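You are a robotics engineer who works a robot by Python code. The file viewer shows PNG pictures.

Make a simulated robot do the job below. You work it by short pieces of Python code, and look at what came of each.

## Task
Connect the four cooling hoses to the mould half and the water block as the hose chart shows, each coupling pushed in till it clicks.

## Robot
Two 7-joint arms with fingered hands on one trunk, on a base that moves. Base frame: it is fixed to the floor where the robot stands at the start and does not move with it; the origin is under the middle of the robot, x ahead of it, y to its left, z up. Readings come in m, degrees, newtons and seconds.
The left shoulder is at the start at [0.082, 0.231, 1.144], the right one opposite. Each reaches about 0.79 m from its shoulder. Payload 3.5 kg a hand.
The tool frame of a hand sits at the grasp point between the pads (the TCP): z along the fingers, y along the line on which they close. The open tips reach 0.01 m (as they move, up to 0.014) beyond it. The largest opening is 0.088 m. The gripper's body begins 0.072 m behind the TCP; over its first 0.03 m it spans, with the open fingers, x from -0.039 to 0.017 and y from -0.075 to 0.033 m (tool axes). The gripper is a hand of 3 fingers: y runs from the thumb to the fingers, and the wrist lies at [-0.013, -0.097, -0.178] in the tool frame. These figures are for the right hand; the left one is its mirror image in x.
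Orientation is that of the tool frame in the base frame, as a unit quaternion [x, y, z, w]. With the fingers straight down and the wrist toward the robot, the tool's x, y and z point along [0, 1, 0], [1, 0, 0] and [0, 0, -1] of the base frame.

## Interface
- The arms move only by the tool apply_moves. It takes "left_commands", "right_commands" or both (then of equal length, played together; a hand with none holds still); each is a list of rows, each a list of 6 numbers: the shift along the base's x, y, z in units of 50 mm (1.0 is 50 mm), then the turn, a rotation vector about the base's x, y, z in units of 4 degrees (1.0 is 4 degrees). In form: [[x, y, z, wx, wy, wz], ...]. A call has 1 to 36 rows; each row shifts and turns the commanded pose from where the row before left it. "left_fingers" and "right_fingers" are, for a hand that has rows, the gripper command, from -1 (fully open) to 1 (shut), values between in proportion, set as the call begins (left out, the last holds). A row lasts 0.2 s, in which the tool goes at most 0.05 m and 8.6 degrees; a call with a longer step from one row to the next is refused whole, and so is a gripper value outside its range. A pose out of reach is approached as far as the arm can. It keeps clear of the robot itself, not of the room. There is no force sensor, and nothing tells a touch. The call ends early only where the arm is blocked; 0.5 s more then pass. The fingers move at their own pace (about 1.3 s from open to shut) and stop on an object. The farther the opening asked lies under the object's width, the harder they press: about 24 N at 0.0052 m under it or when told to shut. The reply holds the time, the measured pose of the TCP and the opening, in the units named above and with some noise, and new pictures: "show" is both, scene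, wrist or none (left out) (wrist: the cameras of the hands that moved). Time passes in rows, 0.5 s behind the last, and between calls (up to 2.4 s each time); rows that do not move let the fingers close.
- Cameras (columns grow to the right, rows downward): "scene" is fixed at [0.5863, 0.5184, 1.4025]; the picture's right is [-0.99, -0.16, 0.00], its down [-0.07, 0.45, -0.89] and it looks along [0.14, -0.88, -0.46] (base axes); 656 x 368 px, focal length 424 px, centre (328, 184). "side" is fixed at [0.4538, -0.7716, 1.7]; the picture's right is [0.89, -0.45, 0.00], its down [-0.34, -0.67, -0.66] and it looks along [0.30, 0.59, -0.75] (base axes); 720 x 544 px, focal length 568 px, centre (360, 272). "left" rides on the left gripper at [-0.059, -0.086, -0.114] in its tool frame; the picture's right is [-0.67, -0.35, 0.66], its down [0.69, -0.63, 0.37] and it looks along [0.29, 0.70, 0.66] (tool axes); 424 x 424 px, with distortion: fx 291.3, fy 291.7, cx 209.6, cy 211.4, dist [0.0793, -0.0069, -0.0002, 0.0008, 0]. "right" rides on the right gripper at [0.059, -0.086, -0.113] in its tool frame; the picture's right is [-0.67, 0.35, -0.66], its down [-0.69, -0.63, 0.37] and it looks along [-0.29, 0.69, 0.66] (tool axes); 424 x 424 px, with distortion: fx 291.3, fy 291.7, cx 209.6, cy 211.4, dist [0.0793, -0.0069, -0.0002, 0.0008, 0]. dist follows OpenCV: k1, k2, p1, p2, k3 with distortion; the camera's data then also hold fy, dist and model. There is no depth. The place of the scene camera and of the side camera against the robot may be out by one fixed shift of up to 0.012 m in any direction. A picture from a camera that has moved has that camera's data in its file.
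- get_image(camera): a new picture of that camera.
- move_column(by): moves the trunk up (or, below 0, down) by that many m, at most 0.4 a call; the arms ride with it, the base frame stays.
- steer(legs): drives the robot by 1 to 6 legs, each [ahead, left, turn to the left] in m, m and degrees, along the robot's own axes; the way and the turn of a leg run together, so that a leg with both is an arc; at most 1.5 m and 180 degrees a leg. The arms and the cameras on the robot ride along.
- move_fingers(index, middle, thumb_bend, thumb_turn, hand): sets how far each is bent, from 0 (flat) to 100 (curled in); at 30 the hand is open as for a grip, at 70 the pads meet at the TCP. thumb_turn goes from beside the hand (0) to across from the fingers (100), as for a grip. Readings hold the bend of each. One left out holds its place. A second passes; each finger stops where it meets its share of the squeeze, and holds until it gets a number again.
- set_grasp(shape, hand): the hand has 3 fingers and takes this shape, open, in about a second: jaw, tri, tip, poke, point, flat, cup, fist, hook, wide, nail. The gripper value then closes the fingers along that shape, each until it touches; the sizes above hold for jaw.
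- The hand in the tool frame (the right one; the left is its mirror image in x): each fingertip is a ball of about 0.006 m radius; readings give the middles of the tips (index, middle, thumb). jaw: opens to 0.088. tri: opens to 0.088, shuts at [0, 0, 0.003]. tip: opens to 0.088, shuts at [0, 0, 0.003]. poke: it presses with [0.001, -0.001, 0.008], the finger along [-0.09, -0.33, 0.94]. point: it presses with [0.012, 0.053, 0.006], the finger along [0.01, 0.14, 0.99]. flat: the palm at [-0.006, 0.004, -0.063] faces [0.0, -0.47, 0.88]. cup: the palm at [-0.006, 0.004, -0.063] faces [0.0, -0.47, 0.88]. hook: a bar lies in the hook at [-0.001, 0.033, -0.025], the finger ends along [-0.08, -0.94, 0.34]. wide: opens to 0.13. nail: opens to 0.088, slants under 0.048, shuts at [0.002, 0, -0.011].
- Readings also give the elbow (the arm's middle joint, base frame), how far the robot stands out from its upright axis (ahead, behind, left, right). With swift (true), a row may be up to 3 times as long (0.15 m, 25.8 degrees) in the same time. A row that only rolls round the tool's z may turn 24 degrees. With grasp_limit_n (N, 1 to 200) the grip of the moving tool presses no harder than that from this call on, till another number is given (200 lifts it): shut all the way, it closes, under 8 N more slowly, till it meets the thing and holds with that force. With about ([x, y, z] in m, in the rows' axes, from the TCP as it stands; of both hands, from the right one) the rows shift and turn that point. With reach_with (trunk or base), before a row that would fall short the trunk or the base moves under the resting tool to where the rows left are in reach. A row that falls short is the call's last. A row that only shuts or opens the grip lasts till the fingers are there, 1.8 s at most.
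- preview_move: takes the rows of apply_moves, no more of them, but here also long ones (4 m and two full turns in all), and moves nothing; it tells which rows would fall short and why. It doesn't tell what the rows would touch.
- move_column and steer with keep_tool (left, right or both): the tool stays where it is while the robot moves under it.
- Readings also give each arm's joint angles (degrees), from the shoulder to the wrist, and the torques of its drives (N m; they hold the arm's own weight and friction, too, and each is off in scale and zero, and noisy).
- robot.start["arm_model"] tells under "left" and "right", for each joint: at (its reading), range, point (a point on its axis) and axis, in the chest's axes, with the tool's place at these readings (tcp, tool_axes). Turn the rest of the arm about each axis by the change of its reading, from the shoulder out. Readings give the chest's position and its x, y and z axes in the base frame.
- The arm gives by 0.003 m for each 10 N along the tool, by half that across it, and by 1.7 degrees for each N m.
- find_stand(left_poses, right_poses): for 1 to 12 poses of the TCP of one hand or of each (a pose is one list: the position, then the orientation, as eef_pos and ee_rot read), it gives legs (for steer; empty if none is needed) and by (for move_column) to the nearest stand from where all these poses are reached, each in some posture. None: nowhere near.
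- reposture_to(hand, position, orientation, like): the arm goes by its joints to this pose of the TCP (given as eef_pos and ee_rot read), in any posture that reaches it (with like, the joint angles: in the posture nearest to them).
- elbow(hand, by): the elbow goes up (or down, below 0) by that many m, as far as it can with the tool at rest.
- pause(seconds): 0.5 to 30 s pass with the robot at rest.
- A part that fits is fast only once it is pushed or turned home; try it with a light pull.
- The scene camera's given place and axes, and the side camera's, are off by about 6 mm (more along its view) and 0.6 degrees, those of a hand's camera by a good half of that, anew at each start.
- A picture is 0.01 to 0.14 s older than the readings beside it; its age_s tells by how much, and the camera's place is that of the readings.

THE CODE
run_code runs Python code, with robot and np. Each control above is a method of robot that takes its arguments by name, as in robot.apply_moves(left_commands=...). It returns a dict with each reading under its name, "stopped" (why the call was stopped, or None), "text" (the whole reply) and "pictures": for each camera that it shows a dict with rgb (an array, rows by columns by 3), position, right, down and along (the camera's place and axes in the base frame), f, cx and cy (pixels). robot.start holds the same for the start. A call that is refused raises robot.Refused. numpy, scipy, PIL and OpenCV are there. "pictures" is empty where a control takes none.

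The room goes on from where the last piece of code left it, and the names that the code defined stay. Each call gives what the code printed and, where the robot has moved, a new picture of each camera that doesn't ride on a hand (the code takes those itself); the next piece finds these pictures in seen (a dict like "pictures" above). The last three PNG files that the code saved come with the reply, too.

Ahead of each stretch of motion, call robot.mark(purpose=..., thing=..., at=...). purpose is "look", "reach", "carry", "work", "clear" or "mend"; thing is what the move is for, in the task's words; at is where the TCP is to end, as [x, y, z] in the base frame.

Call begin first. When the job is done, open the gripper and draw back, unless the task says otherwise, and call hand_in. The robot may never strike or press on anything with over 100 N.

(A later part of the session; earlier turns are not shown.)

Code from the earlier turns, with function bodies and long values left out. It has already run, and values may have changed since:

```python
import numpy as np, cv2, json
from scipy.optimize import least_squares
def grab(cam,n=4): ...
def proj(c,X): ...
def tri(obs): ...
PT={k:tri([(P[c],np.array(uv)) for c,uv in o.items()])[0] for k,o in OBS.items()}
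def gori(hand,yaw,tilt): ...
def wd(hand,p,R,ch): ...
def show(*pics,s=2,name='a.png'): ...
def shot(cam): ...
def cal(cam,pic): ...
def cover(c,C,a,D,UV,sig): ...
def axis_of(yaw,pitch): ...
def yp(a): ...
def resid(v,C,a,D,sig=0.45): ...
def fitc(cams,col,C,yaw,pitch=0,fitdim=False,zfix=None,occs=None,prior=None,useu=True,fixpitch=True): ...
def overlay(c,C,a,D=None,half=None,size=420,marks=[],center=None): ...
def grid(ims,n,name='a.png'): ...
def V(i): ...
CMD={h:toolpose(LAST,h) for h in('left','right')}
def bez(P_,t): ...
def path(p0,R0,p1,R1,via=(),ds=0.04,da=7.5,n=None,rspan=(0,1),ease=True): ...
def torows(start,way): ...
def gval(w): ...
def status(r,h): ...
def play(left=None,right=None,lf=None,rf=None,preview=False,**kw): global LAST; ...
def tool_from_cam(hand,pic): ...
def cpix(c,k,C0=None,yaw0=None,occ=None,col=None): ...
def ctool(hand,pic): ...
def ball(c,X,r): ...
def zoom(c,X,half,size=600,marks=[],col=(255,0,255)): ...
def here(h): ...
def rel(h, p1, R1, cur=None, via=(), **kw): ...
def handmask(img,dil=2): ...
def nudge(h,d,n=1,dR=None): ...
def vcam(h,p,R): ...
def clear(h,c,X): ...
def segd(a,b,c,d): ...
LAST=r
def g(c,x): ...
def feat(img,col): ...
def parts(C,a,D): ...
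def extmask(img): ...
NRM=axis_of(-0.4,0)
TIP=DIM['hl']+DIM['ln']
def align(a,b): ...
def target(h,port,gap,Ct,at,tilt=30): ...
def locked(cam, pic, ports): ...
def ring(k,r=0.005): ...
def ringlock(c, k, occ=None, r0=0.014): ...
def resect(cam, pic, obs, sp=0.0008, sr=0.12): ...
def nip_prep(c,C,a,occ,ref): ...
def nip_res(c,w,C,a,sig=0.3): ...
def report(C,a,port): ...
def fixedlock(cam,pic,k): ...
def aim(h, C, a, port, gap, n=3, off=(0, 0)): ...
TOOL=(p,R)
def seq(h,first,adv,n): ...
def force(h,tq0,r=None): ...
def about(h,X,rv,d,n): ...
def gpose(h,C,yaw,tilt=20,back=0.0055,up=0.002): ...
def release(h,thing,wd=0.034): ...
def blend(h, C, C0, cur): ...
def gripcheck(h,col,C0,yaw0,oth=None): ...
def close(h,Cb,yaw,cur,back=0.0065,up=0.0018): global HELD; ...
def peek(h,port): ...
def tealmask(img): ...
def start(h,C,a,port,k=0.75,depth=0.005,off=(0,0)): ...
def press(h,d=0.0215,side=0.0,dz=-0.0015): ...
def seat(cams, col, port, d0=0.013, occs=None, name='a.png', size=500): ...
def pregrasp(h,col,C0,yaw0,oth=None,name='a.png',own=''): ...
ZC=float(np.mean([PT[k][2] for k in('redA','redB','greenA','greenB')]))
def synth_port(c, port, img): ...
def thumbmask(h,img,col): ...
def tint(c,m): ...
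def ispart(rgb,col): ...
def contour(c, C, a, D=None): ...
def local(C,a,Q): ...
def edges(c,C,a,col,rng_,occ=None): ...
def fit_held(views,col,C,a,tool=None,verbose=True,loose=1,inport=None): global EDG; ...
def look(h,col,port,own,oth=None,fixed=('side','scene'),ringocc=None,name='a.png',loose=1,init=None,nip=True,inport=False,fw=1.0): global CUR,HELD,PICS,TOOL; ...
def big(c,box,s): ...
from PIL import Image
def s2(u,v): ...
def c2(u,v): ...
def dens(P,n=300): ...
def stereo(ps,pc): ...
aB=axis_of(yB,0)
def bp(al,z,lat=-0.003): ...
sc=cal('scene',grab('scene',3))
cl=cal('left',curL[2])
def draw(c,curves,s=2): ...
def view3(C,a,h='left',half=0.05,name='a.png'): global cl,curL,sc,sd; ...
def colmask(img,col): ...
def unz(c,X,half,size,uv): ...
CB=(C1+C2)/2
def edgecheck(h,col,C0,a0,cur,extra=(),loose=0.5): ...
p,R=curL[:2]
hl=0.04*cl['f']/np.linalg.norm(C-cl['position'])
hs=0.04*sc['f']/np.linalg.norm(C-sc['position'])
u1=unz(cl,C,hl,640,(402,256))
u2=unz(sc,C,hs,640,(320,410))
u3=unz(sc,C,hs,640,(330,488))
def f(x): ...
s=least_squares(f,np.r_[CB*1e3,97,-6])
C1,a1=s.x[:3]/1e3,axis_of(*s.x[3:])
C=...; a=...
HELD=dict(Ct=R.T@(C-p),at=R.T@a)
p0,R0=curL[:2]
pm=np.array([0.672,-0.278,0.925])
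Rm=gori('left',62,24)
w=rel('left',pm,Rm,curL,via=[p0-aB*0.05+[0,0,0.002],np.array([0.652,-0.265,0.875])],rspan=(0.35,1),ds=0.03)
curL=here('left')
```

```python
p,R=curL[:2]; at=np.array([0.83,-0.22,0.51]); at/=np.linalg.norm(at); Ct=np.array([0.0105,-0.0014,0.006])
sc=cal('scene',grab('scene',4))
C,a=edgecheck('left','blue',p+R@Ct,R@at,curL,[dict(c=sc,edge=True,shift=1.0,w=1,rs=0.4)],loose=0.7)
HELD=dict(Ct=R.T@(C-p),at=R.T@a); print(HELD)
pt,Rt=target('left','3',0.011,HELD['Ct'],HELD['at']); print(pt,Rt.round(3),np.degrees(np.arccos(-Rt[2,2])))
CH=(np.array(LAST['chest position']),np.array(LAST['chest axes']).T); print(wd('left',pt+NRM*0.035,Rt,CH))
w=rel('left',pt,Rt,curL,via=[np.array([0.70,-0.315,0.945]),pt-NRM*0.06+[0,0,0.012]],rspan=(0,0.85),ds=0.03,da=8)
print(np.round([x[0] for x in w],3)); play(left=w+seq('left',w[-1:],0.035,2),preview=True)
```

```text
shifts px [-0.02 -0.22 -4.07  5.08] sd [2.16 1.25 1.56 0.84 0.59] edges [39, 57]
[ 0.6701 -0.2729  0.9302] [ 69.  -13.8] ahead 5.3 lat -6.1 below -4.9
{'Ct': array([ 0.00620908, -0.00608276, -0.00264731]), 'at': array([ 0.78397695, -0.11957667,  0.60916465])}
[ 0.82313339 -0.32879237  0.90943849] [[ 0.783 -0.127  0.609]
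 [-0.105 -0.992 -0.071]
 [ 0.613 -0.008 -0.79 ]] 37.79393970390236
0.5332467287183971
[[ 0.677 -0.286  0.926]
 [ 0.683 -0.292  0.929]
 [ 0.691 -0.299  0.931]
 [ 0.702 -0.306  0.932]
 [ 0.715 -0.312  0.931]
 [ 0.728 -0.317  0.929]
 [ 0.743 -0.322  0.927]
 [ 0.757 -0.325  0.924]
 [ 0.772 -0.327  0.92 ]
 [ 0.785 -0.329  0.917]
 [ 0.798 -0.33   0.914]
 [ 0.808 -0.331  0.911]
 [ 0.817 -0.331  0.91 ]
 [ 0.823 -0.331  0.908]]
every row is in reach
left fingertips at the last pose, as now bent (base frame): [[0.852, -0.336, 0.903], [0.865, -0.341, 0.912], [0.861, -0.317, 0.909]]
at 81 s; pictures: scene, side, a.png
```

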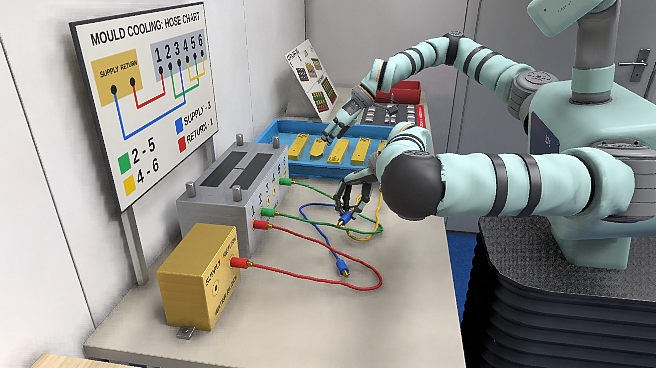

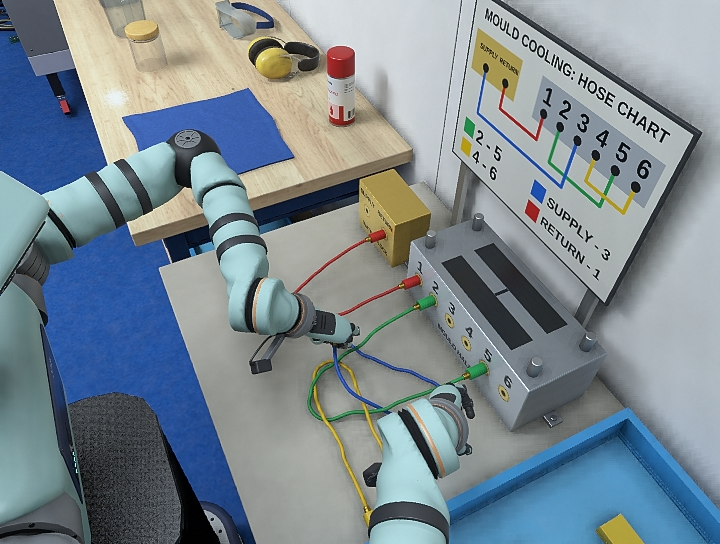

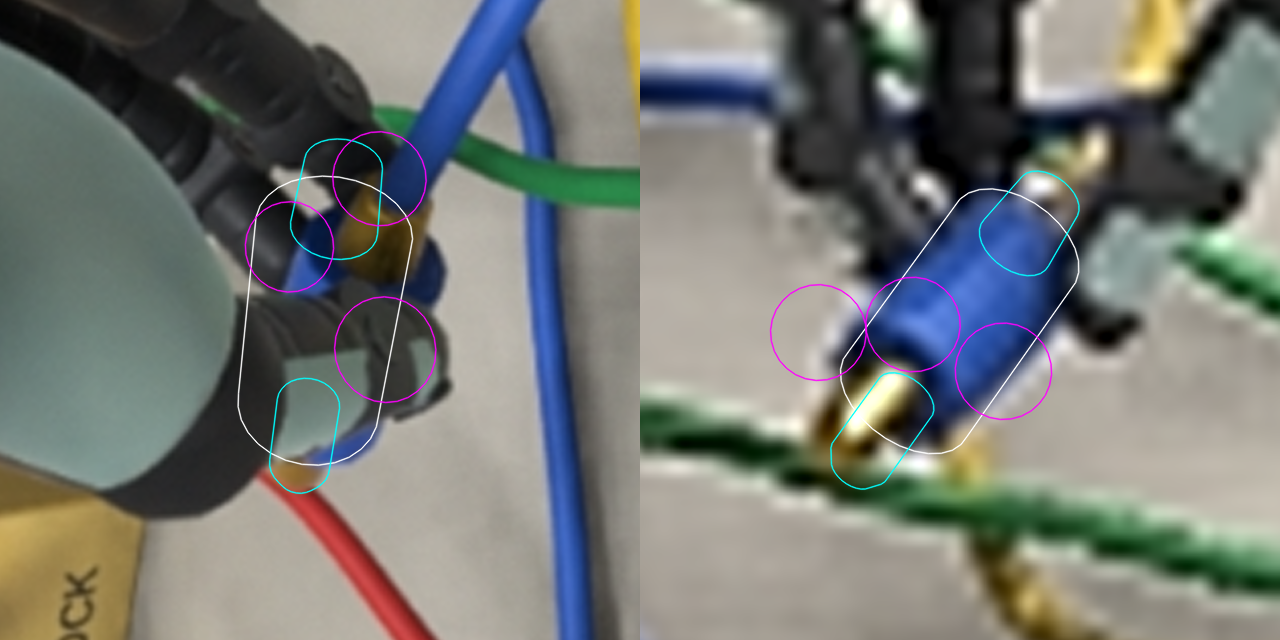

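```python
cl=cal('left',curL[2])
hl=0.04*cl['f']/np.linalg.norm(C-cl['position']); hs=0.04*sc['f']/np.linalg.norm(C-sc['position'])
dl=np.array([-0.02,-0.22]); ds=np.array([-4.07,5.08])
def manual(picks,cur,C0,a0):
    p,R=cur[:2]; x0=np.r_[C0*1e3,yp(a0)]
    def f(x):
        Cc=x[:3]/1e3; a=axis_of(x[3],x[4])
        return np.concatenate([(proj(c,Cc+s*a)[0]-u)*w for c,s,u,w in picks]+[(x-x0)/np.array([4,4,4,10,10]),[((Cc-p)@R[:,1]*1e3+1.7)/1.0]])
    s=least_squares(f,x0); print(s.x.round(1),s.fun.round(1)); return s.x[:3]/1e3,axis_of(*s.x[3:])
picks=[(cl,-0.015,unz(cl,C,hl,640,(374,262))+dl,1),(cl,0.027,unz(cl,C,hl,640,(296,466))+dl,0.6),(sc,0.015,unz(sc,C,hs,640,(272,368))+ds,0.7),(sc,0.027,unz(sc,C,hs,640,(203,437))+ds,0.7),(sc,-0.015,unz(sc,C,hs,640,(392,232))+ds,0.5)]
C1,a1=manual(picks,curL,p+R@Ct,R@at)
C,a=edgecheck('left','blue',C1,a1,curL,[dict(c=sc,edge=True,shift=0.4,w=0.6,rs=0.4)],loose=0.3)
HELD=dict(Ct=R.T@(C-p),at=R.T@a); print(HELD)
```

```text
[ 677.7 -266.5  921.3   64.5   -7. ] [-0.2 -0.3 -0.1 -0.  -0.6  0.4  0.  -0.2 -0.2  0.6 -0.   0.5 -0.7 -1.
  0.  -0.8]
shifts px [-0.52 -0.34 -0.05  0.4 ] sd [0.52 0.56 0.59 0.39 0.34] edges [77, 53]
[ 0.6777 -0.2672  0.9212] [65.4 -5.9] ahead 13.4 lat -2.2 below 4.1
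{'Ct': array([ 0.01047417, -0.00215871,  0.00908114]), 'at': array([ 0.86603303, -0.06111932,  0.49623706])}
at 81 s; pictures: a.png
```

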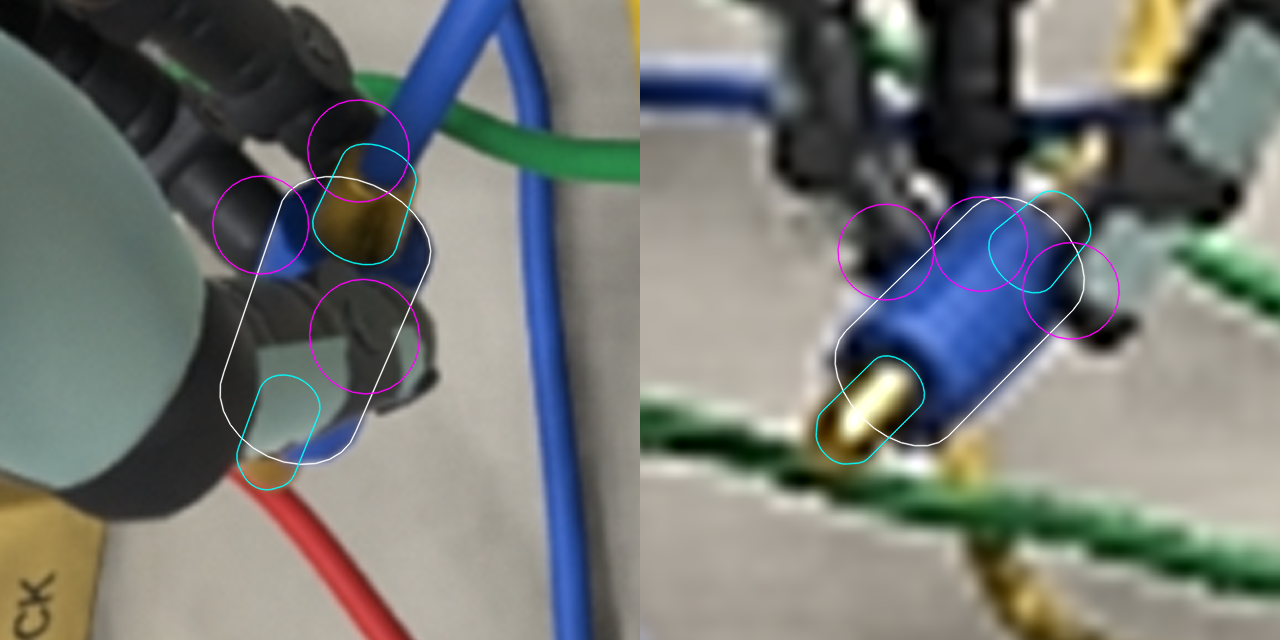

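```python
at=HELD['at']+[0,-0.07,0]; HELD['at']=at/np.linalg.norm(at)
pt,Rt=target('left','3',0.011,HELD['Ct'],HELD['at']); print(pt,wd('left',pt+NRM*0.035,Rt,CH))
w=rel('left',pt,Rt,curL,via=[np.array([0.70,-0.315,0.945]),pt-NRM*0.06+[0,0,0.012]],rspan=(0,0.85),ds=0.03,da=8)
robot.mark(purpose='carry',thing='blue hose coupling to port 3',at=[float(v) for v in pt])
play(left=w); TQ0=np.array(LAST['left_joint torques']); peek('left','3')
```

```text
[ 0.81338454 -0.32349392  0.91805687] 0.5418297598854419
left t 83.8 pos [ 0.8124 -0.3223  0.9181] err mm [-0.8  3.4  1.2] deg [-0.11  0.21 -0.05] w 0.0057 stop None
   q [86.3, 38.7, -69.8, 74.9, 108.5, -49.4, -46.7] tq [21.29, 4.27, 3.16, 0.14, -0.07, 0.4, 0.15] elbow [0.5535, -0.0035, 1.099] tips [[-0.0072, 0.0078, 0.0028], [0.01, 0.011, 0.0045], [0.0025, -0.0118, 0.0022]]
at 84 s; pictures: scene, side, b.png, a.png
```

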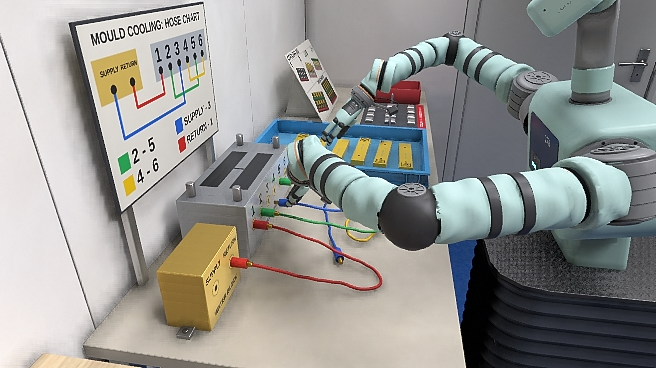

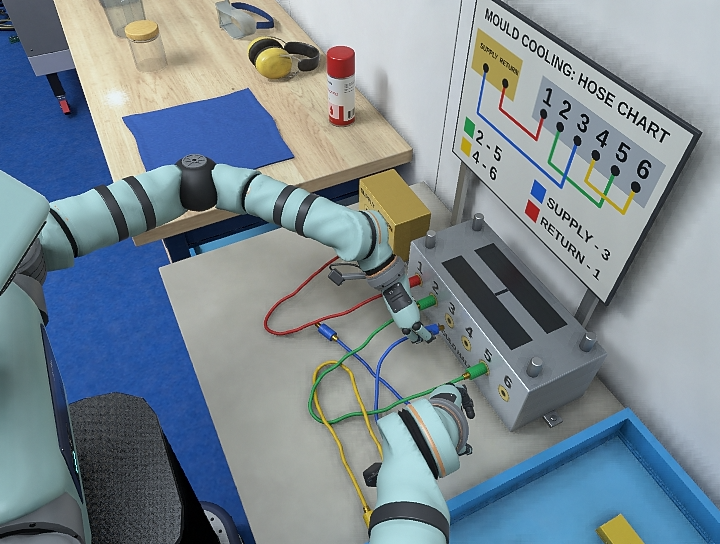

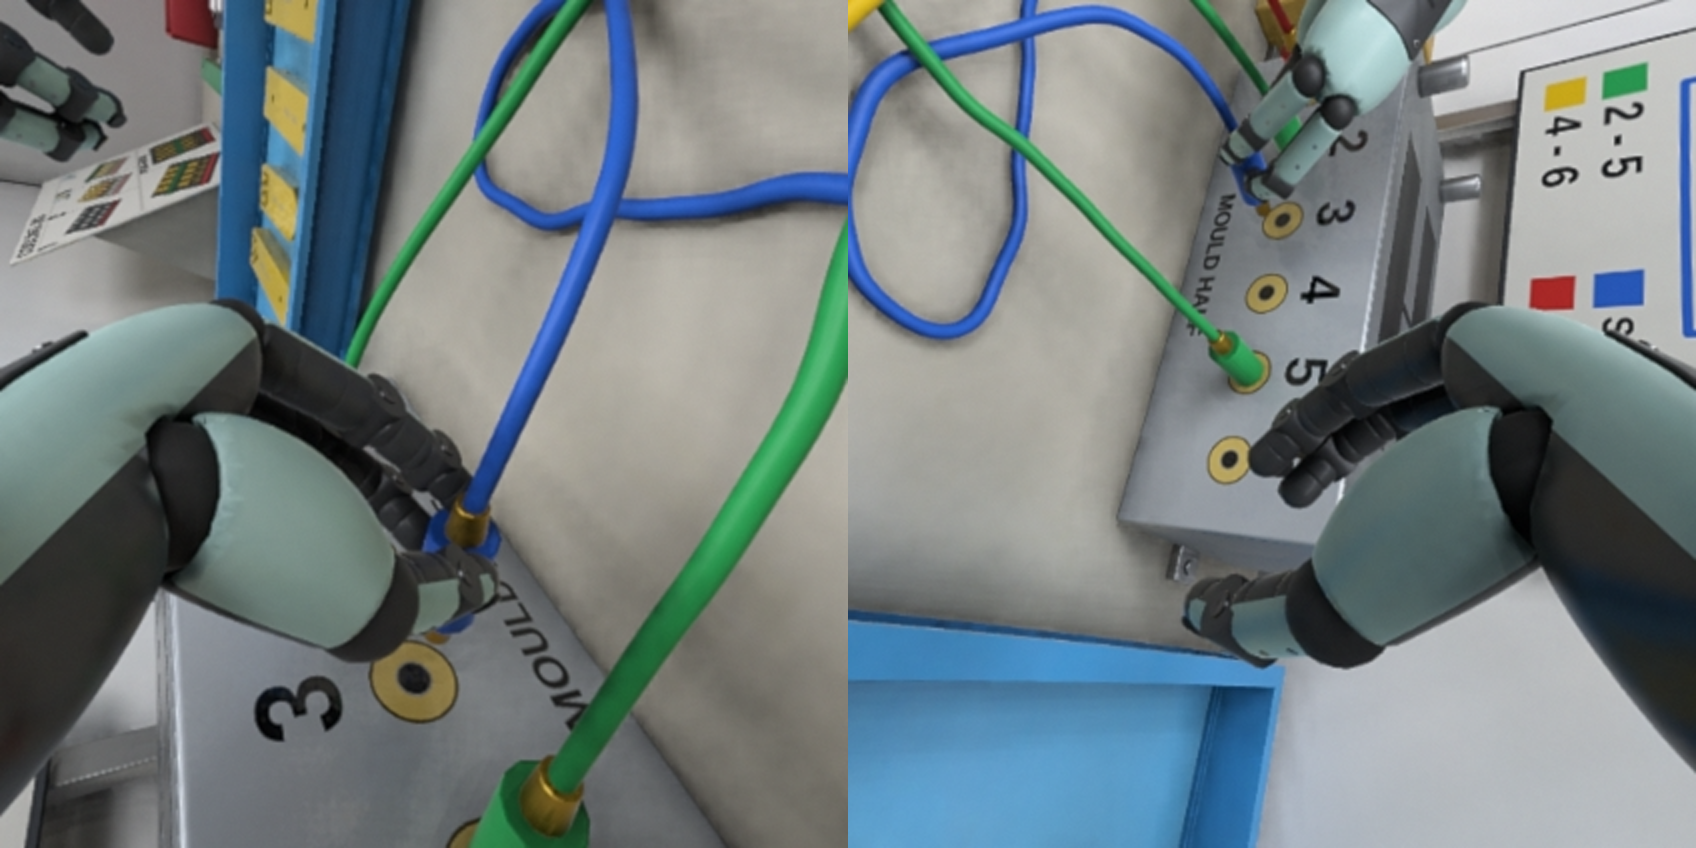

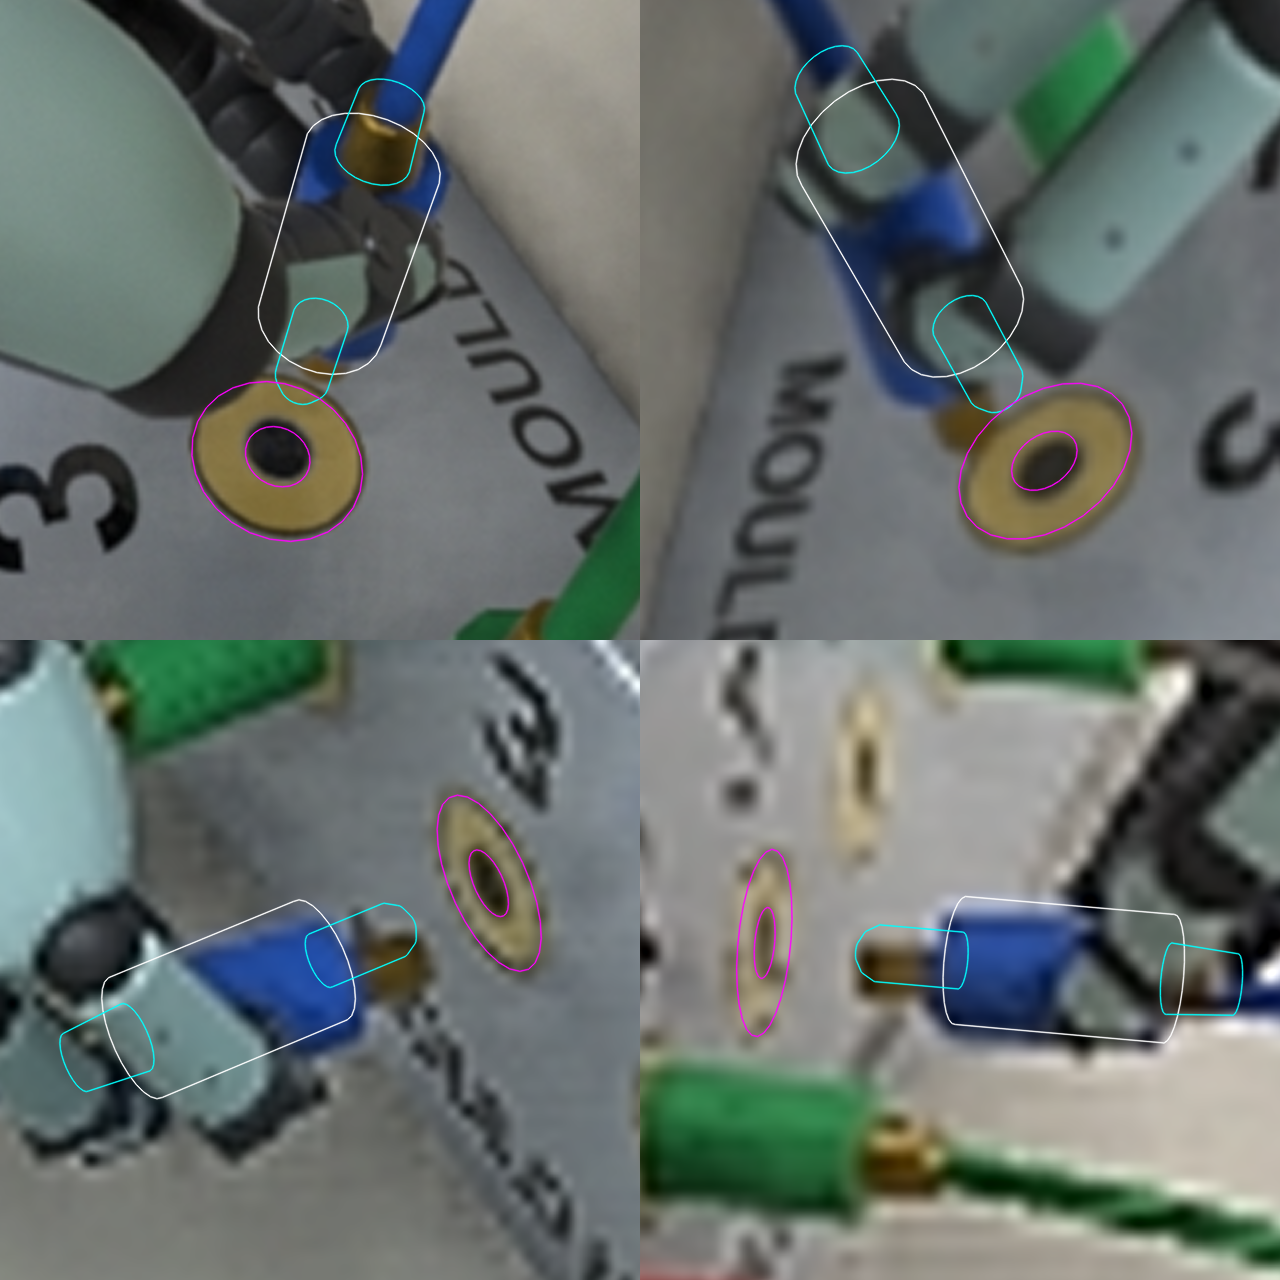

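```python
p,R,_=here('left'); C0=p+R@HELD['Ct']+[0.001,-0.002,-0.002]
C,a=look('left','blue','3','3','4',init=(C0,axis_of(-4,-4)))
```

```text
left resect [-0.12  0.74 -0.3 ] [-0.06 -0.01  0.  ] res px [-0.    0.02]
right port shifts [[0.62, 0.91]]
shifts px [ 0.27 -0.11  0.16  0.52  0.1  -0.05  0.    0.01] sd [0.26 0.23 0.22 0.25 0.24] edges [73, 62]
nipple tip from port 3: ahead -12.1 left -3.7 up -5.5 mm; yaw -4.5 pitch -5.5
in tool [10.8 -1.7 11.7] was [10.5 -2.2  9.1] axis [ 0.814 -0.053  0.578] was [ 0.86  -0.13   0.493]
at 84 s; pictures: a.png
```

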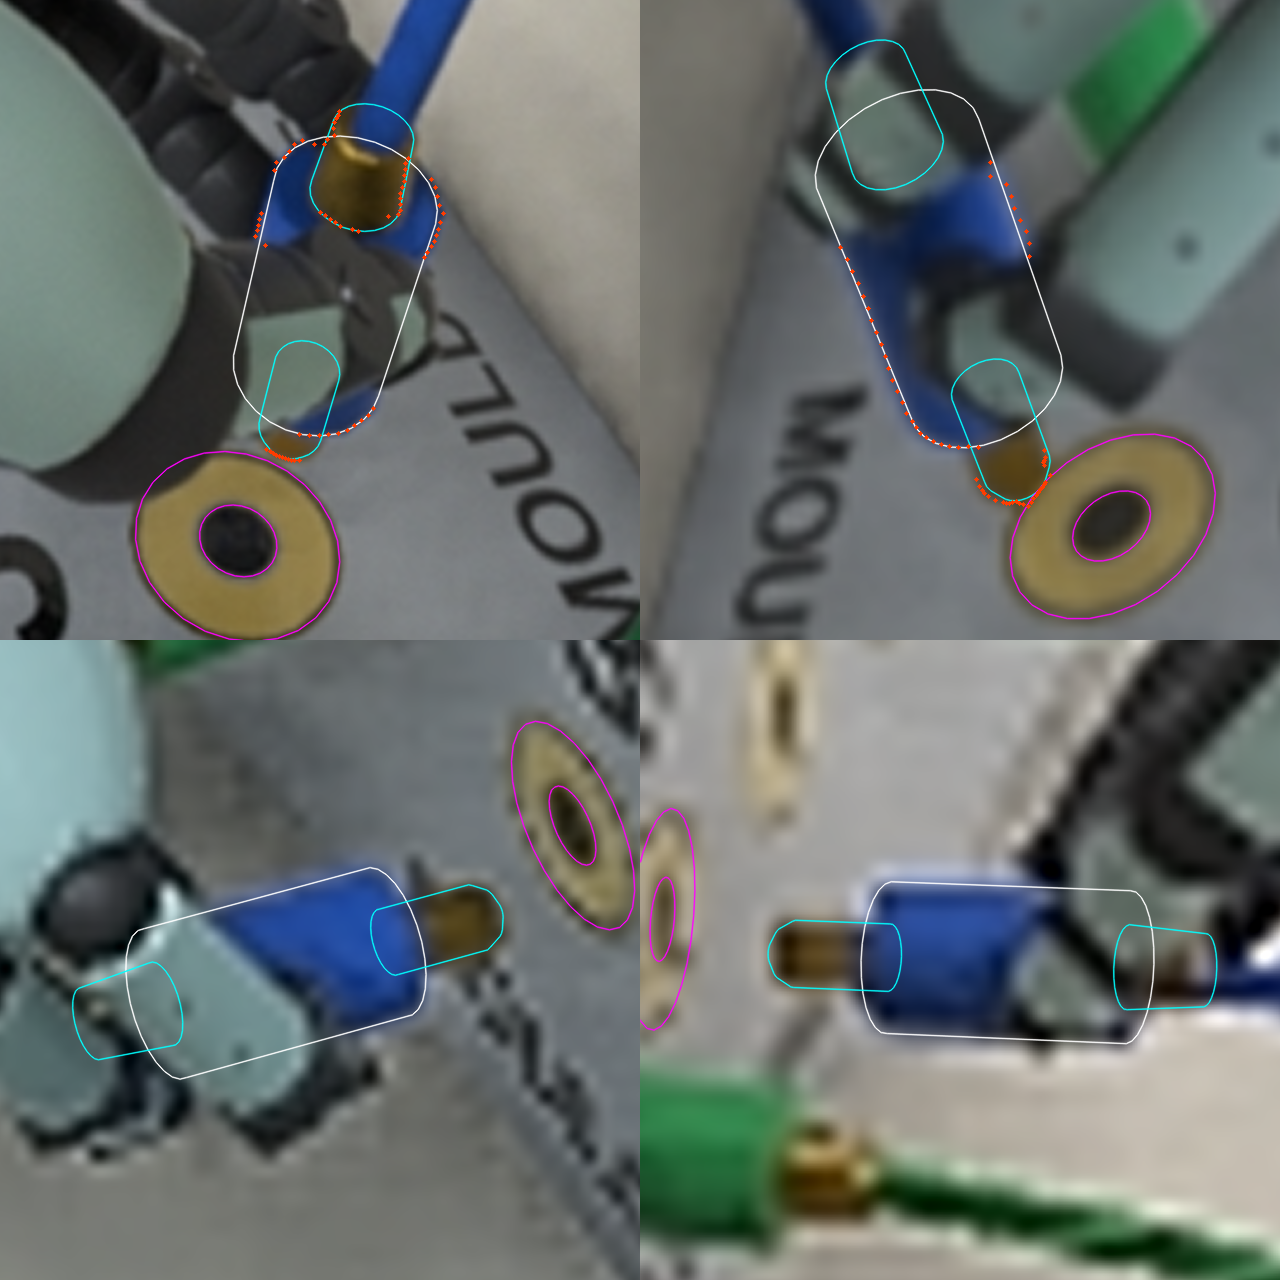

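```python
aa=a*0.9+NRM*0.1; aa/=np.linalg.norm(aa); Cq=C+TIP*(a-aa)
w=aim('left',Cq,aa,'3',0.003,n=3)
robot.mark(purpose='carry',thing='blue hose coupling to port 3 (line up)',at=[float(v) for v in w[-1][0]])
play(left=w); TQ0=np.array(LAST['left_joint torques'])
occ=np.zeros((424,424),bool); occ[:330]=True
C,a=look('left','blue','3','','4',ringocc=occ)
```

```text
left t 84.8 pos [ 0.8192 -0.3222  0.9201] err mm [-2.6  3.   1.6] deg [ 0.14  0.22 -0.38] w 0.0056 stop None
   q [87.8, 40.1, -74.0, 78.5, 97.2, -42.1, -38.7] tq [21.67, 3.83, 3.2, -0.76, -0.03, 0.35, 0.1] elbow [0.5485, 0.0033, 1.1057] tips [[-0.0072, 0.0078, 0.0028], [0.01, 0.011, 0.0045], [0.0025, -0.0118, 0.0022]]
ring 3 23 [ 0.71  0.62 13.16]
left resect [ 0.23 -0.53  0.19] [ 0.04  0.02 -0.01] res px [ 0.01 -0.02]
right port shifts [[0.64, 0.85]]
shifts px [-0.02  0.23  0.13  0.07  0.05  0.19  0.2   0.05] sd [0.25 0.19 0.18 0.23 0.25] edges [78, 52]
nipple tip from port 3: ahead -3.1 left -0.6 up 0.0 mm; yaw -0.6 pitch -1.1
in tool [ 9.5 -0.2 12.5] was [10.8 -1.7 11.7] axis [ 0.809 -0.055  0.585] was [ 0.814 -0.053  0.578]
at 85 s; pictures: scene, side, a.png
```

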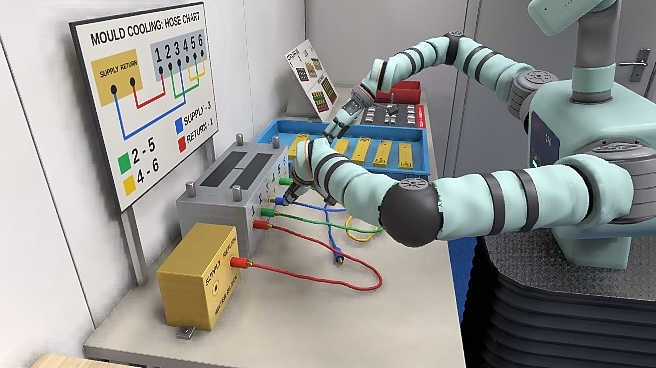

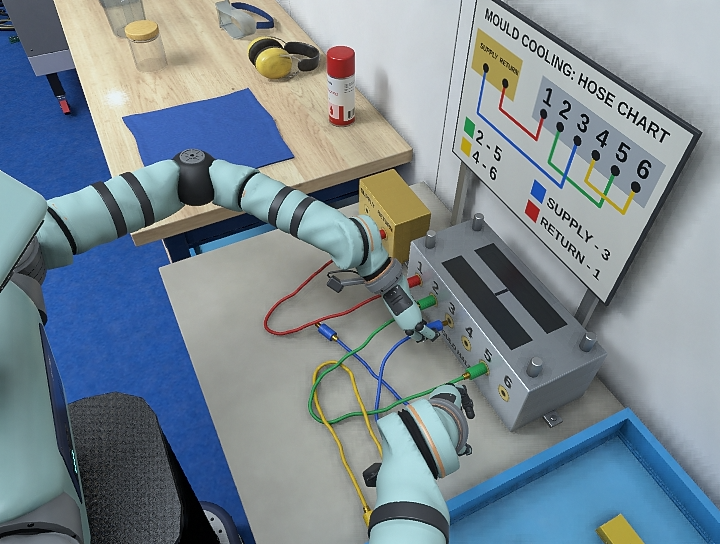

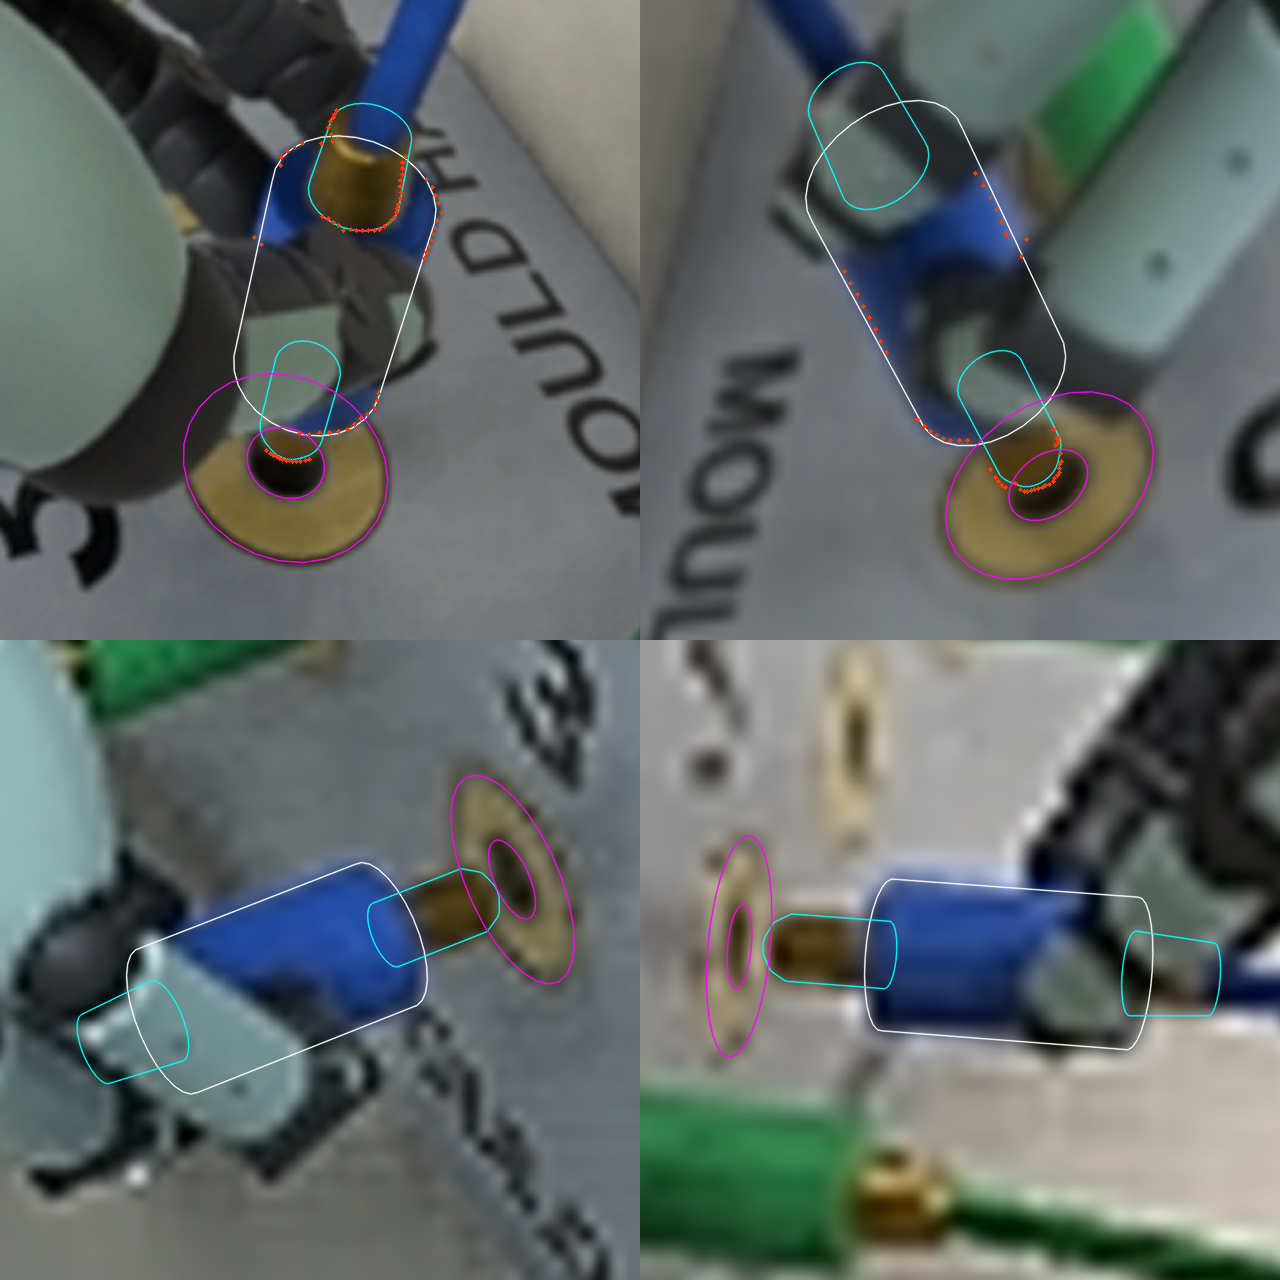

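```python
robot.mark(purpose='work',thing='push blue hose coupling into port 3 till it clicks',at=[float(v) for v in TOOL[0]+NRM*0.018])
pc,Rc=CMD['left']; w=[(pc+NRM*d+[0,0.0006,0],Rc) for d in(0.002,0.0055,0.009)]
play(left=w); F=force('left',TQ0)
if F[0]<6:
    press('left',0.0185,side=0.001,dz=-0.003)
occ=np.zeros((424,424),bool); occ[:312]=True
p,R,_=here('left')
C,a=look('left','blue','3','','4',nip=False,inport=True,init=(PT['3']-NRM*0.0165,NRM),ringocc=occ)
```

```text
left t 85.8 pos [ 0.8276 -0.3215  0.9197] err mm [-3.2  3.2  1.2] deg [ 0.25  0.22 -0.35] w 0.0056 stop None
   q [87.5, 38.9, -73.2, 75.6, 99.3, -42.7, -41.7] tq [22.37, 4.22, 3.1, -1.2, -0.24, 0.47, 0.05] elbow [0.5533, -0.0074, 1.1023] tips [[-0.0072, 0.0078, 0.0028], [0.01, 0.011, 0.0045], [0.0013, -0.0123, 0.0017]]
force by hand [ 2.  -0.5 -0.4] res [-0.55 -0.16  0.21 -0.06  0.02 -0.02 -0.  ]
left t 87.5 pos [ 0.8413 -0.3225  0.92  ] err mm [-8.   1.3  4.5] deg [ 0.18  0.33 -0.13] w 0.0056 stop None
   q [87.2, 35.9, -71.5, 69.2, 103.0, -44.3, -47.0] tq [24.88, 8.15, 3.78, -6.08, -2.22, 1.29, -0.32] elbow [0.5554, -0.0186, 1.0988] tips [[-0.0072, 0.0078, 0.0028], [0.01, 0.011, 0.0045], [-0.0009, -0.0118, 0.0018]]
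force by hand [18.6 -1.2 -2. ] res [-1.67  0.02  0.45 -0.02  0.19 -0.03 -0.09]
ring 3 21 [-0.33 -0.73 13.18]
left resect [-0.43  0.32 -0.08] [-0.02 -0.03  0.01] res px [-0.01  0.01]
right port shifts [[-0.36, -0.16]]
shifts px [ 0.07  0.06  0.02 -0.   -0.06  0.02 -0.08 -0.22] sd [0.31 0.22 0.19 0.26 0.26] edges [75, 15]
nipple tip from port 3: ahead 14.7 left 0.6 up 0.6 mm; yaw 0.6 pitch 0.9
in tool [ 8.4 -2.1  9.3] was [ 9.5 -0.2 12.5] axis [ 0.829 -0.076  0.554] was [ 0.809 -0.055  0.585]
at 88 s; pictures: scene, side, a.png
```

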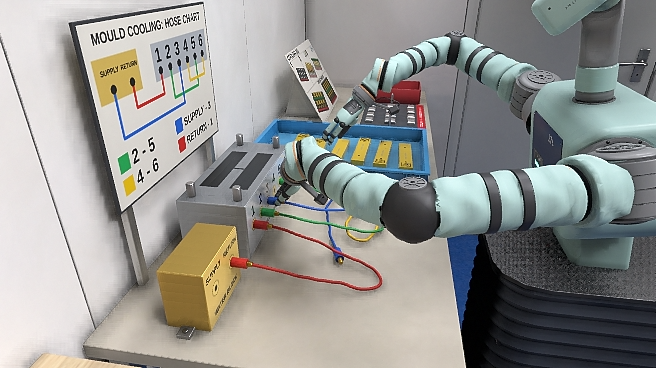

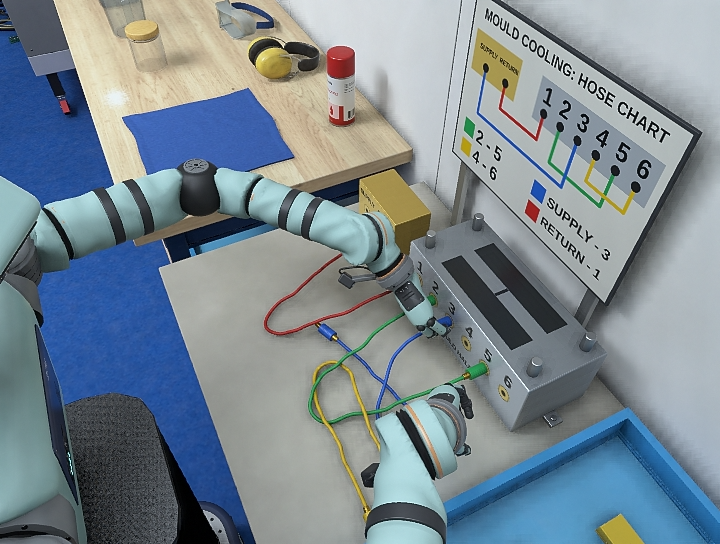

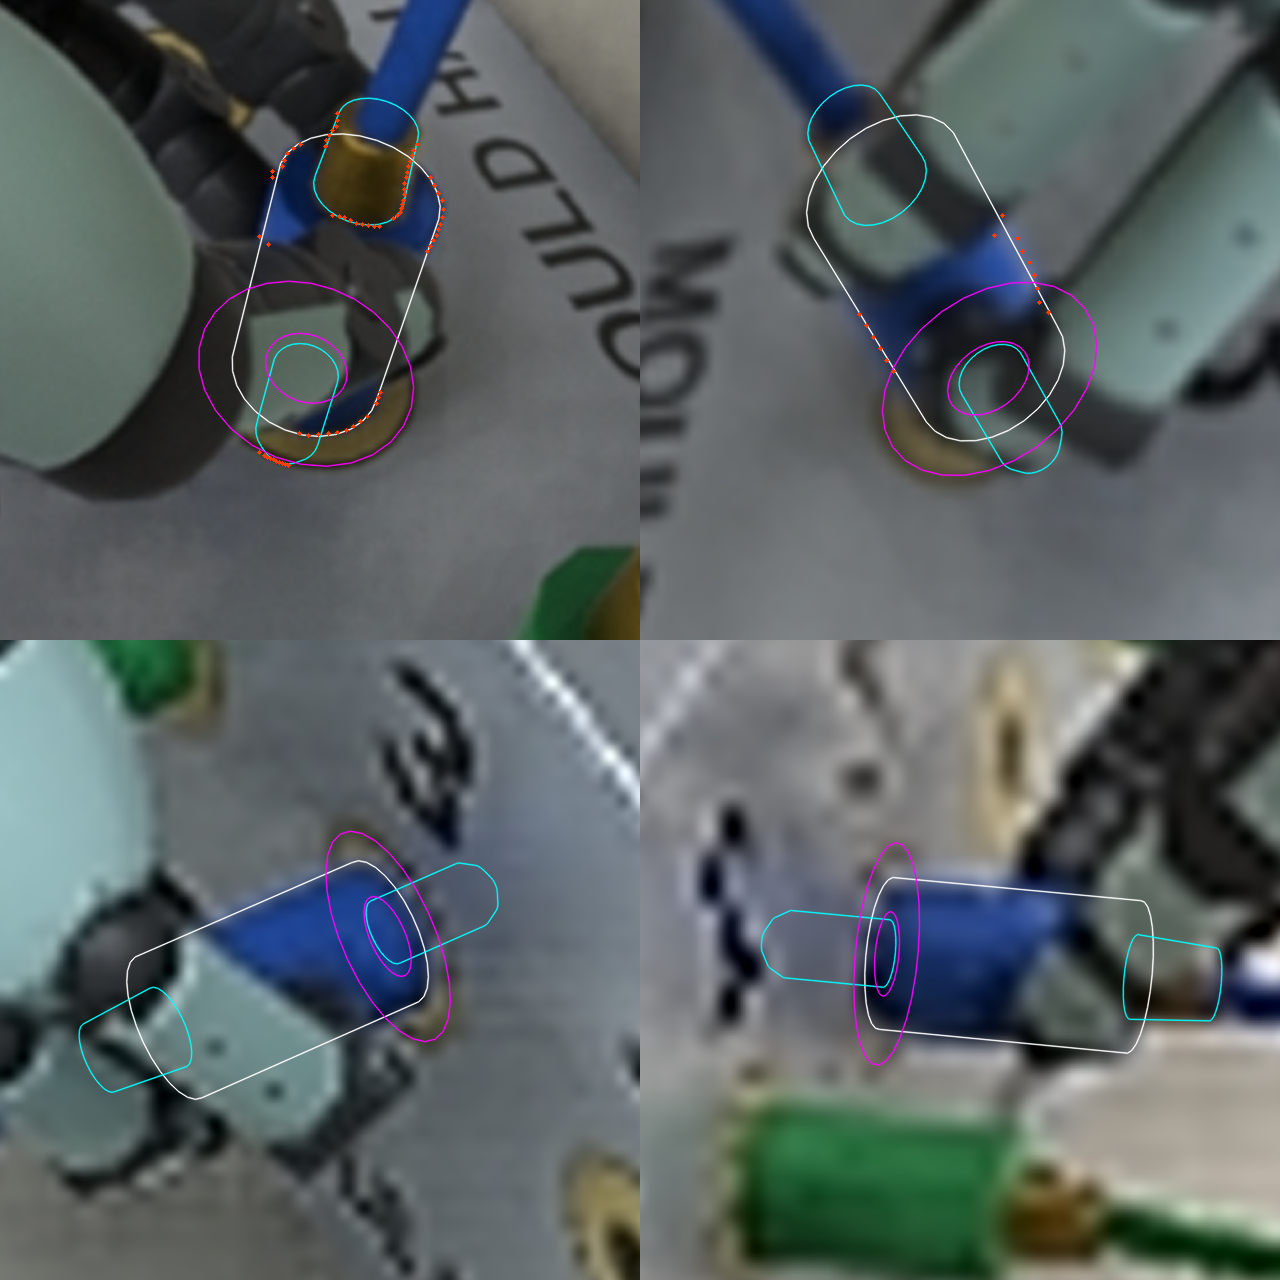

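```python
robot.mark(purpose='work',thing='blue hose coupling in port 3: light pull check',at=[float(v) for v in TOOL[0]-NRM*0.002])
play(left=nudge('left',-NRM*0.0112+[0,-0.0008,0.002],3)); force('left',TQ0)
C,a=look('left','blue','3','','4',nip=False,inport=True,init=CUR,ringocc=occ)
```

```text
left t 88.6 pos [ 0.839  -0.3226  0.9188] err mm [0.9 1.9 1.3] deg [ 0.1  -0.03  0.09] w 0.0053 stop None
   q [87.3, 37.6, -72.3, 72.9, 100.1, -43.2, -43.4] tq [19.03, 4.35, 2.11, 0.46, 0.37, -0.22, 0.2] elbow [0.5569, -0.0103, 1.0992] tips [[-0.0072, 0.0078, 0.0028], [0.0106, 0.0114, 0.0042], [0.0021, -0.0118, 0.0024]]
force by hand [-5.4  2.5 -0.6] res [ 1.12 -0.66 -0.01 -0.3   0.01 -0.04  0.04]
ring 3 23 [-0.89 -0.88 13.18]
left resect [-0.37  0.69 -0.19] [-0.05 -0.02  0.01] res px [-0.01  0.02]
right port shifts [[-0.4, -0.26]]
shifts px [ 0.03  0.06 -0.01  0.01 -0.08  0.02 -0.1  -0.26] sd [0.3  0.2  0.19 0.33 0.45] edges [62, 13]
nipple tip from port 3: ahead 14.5 left 0.5 up 0.8 mm; yaw -0.2 pitch 1.5
in tool [10.8 -1.8 10.7] was [ 8.4 -2.1  9.3] axis [ 0.834 -0.056  0.549] was [ 0.829 -0.076  0.554]
at 89 s; pictures: scene, side, a.png
```

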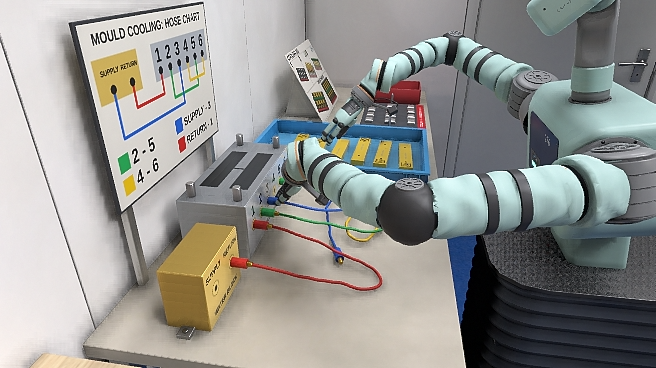

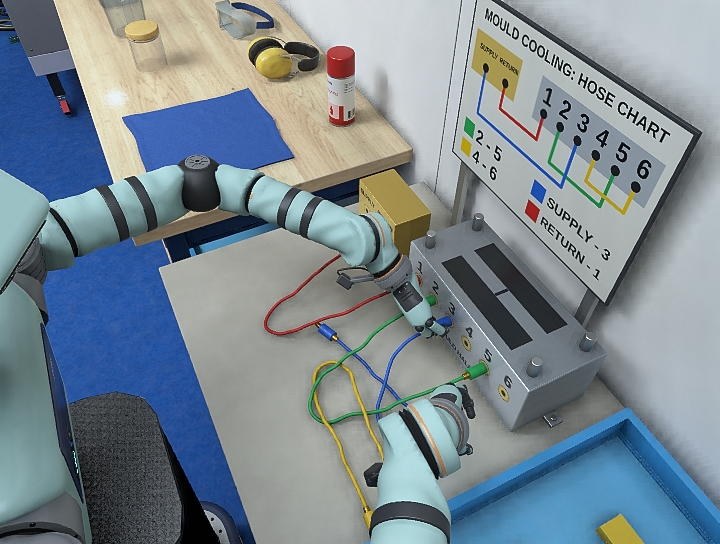

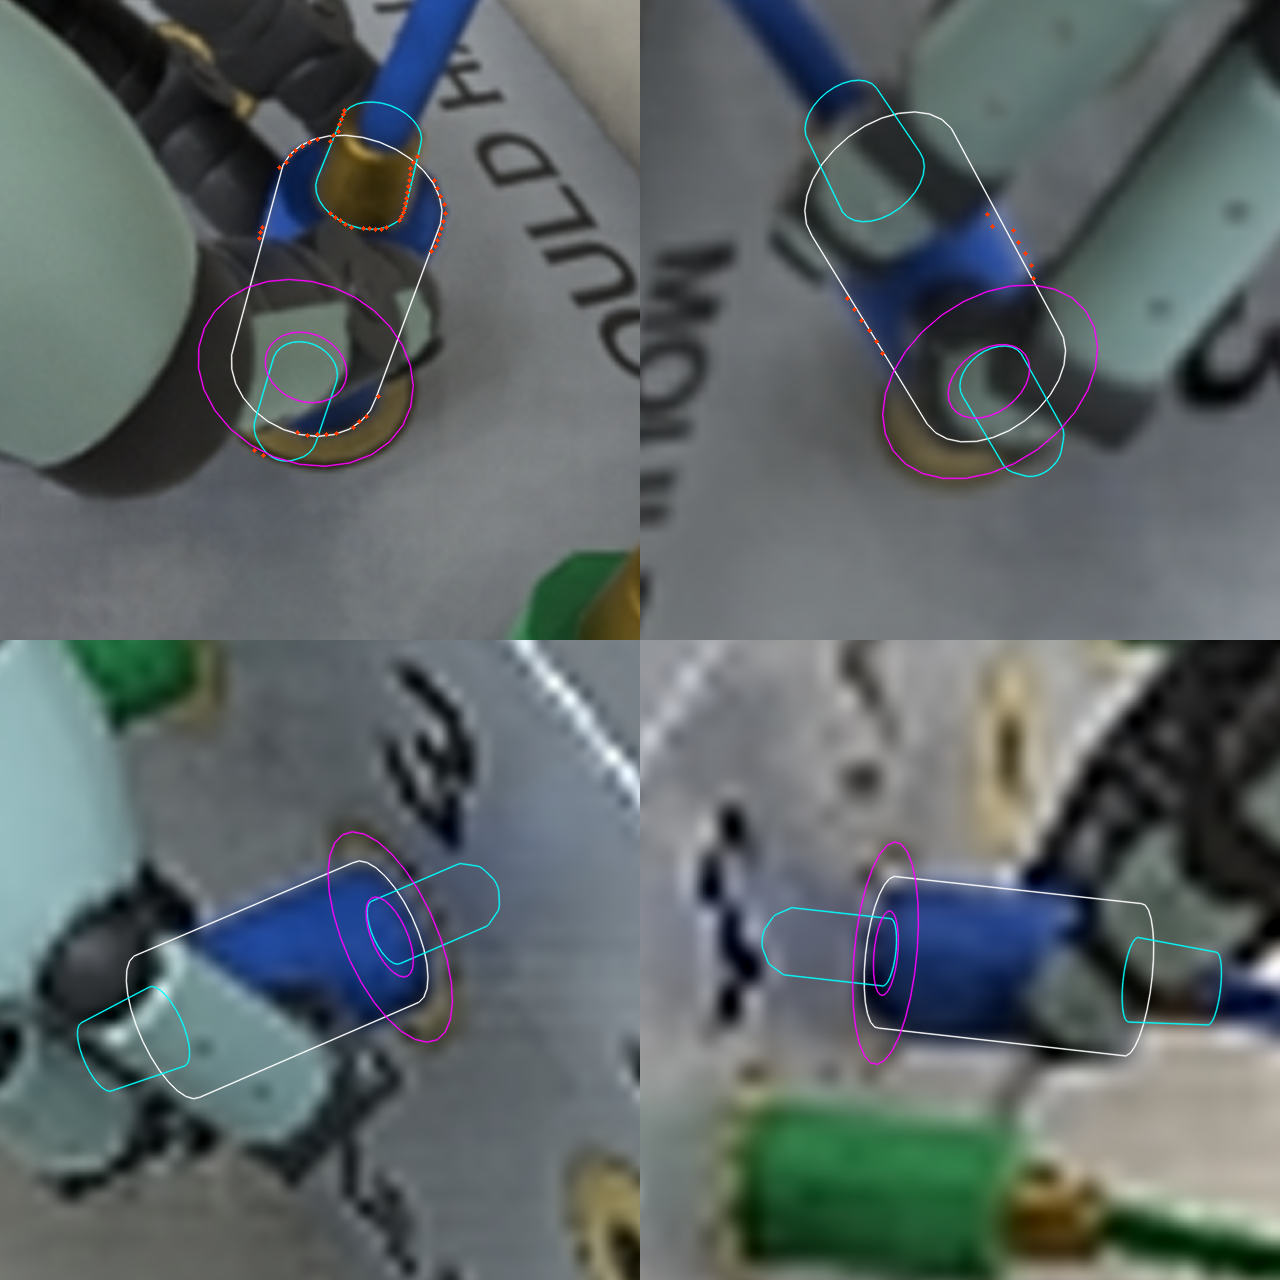

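```python
release('left','blue hose coupling in port 3',0.032)
sd=cal('side',grab('side',4)); sc=cal('scene',grab('scene',4))
A0,r=tri([(sd,np.array([327,331.])),(sc,np.array([338,258.]))]); print(A0,r)
Ca,aa,_=fitc([sd,sc],'blue',A0,105,occs=[extmask(sd['rgb'])|colmask(sd['rgb'],'red'),extmask(sc['rgb'])|colmask(sc['rgb'],'red')],zfix=ZC+0.0008); print(Ca,yp(aa))
grid([overlay(c,Ca,aa,size=640) for c in(sd,sc)],2,'c.png')
Image.fromarray(big(sd,(240,220,480,544),4)).save('a.png'); Image.fromarray(big(sc,(220,160,420,310),6)).save('b.png')
```

```text
left t 89.8 pos [ 0.8361 -0.3209  0.9172] err mm [-2.   3.6 -0.3] deg [0.22 0.22 0.12] w 0.0338 stop None
   q [87.3, 37.7, -72.4, 73.0, 100.2, -43.3, -43.3] tq [22.0, 4.52, 2.68, 0.29, -0.13, 0.34, 0.14] elbow [0.5551, -0.0085, 1.1004] tips [[-0.0053, 0.0218, 0.0033], [0.0103, 0.0222, 0.0033], [-0.0005, -0.0227, 0.0024]]
[ 0.68651411 -0.21022807  0.85420969] [array([-0.8,  0.4]), array([-0.7, -0.2])]
[ 0.68557045 -0.21492814  0.86106408] (np.float64(110.24216121609741), np.float64(-0.0035911865375709904))
at 90 s; pictures: scene, side, c.png, a.png, b.png
```

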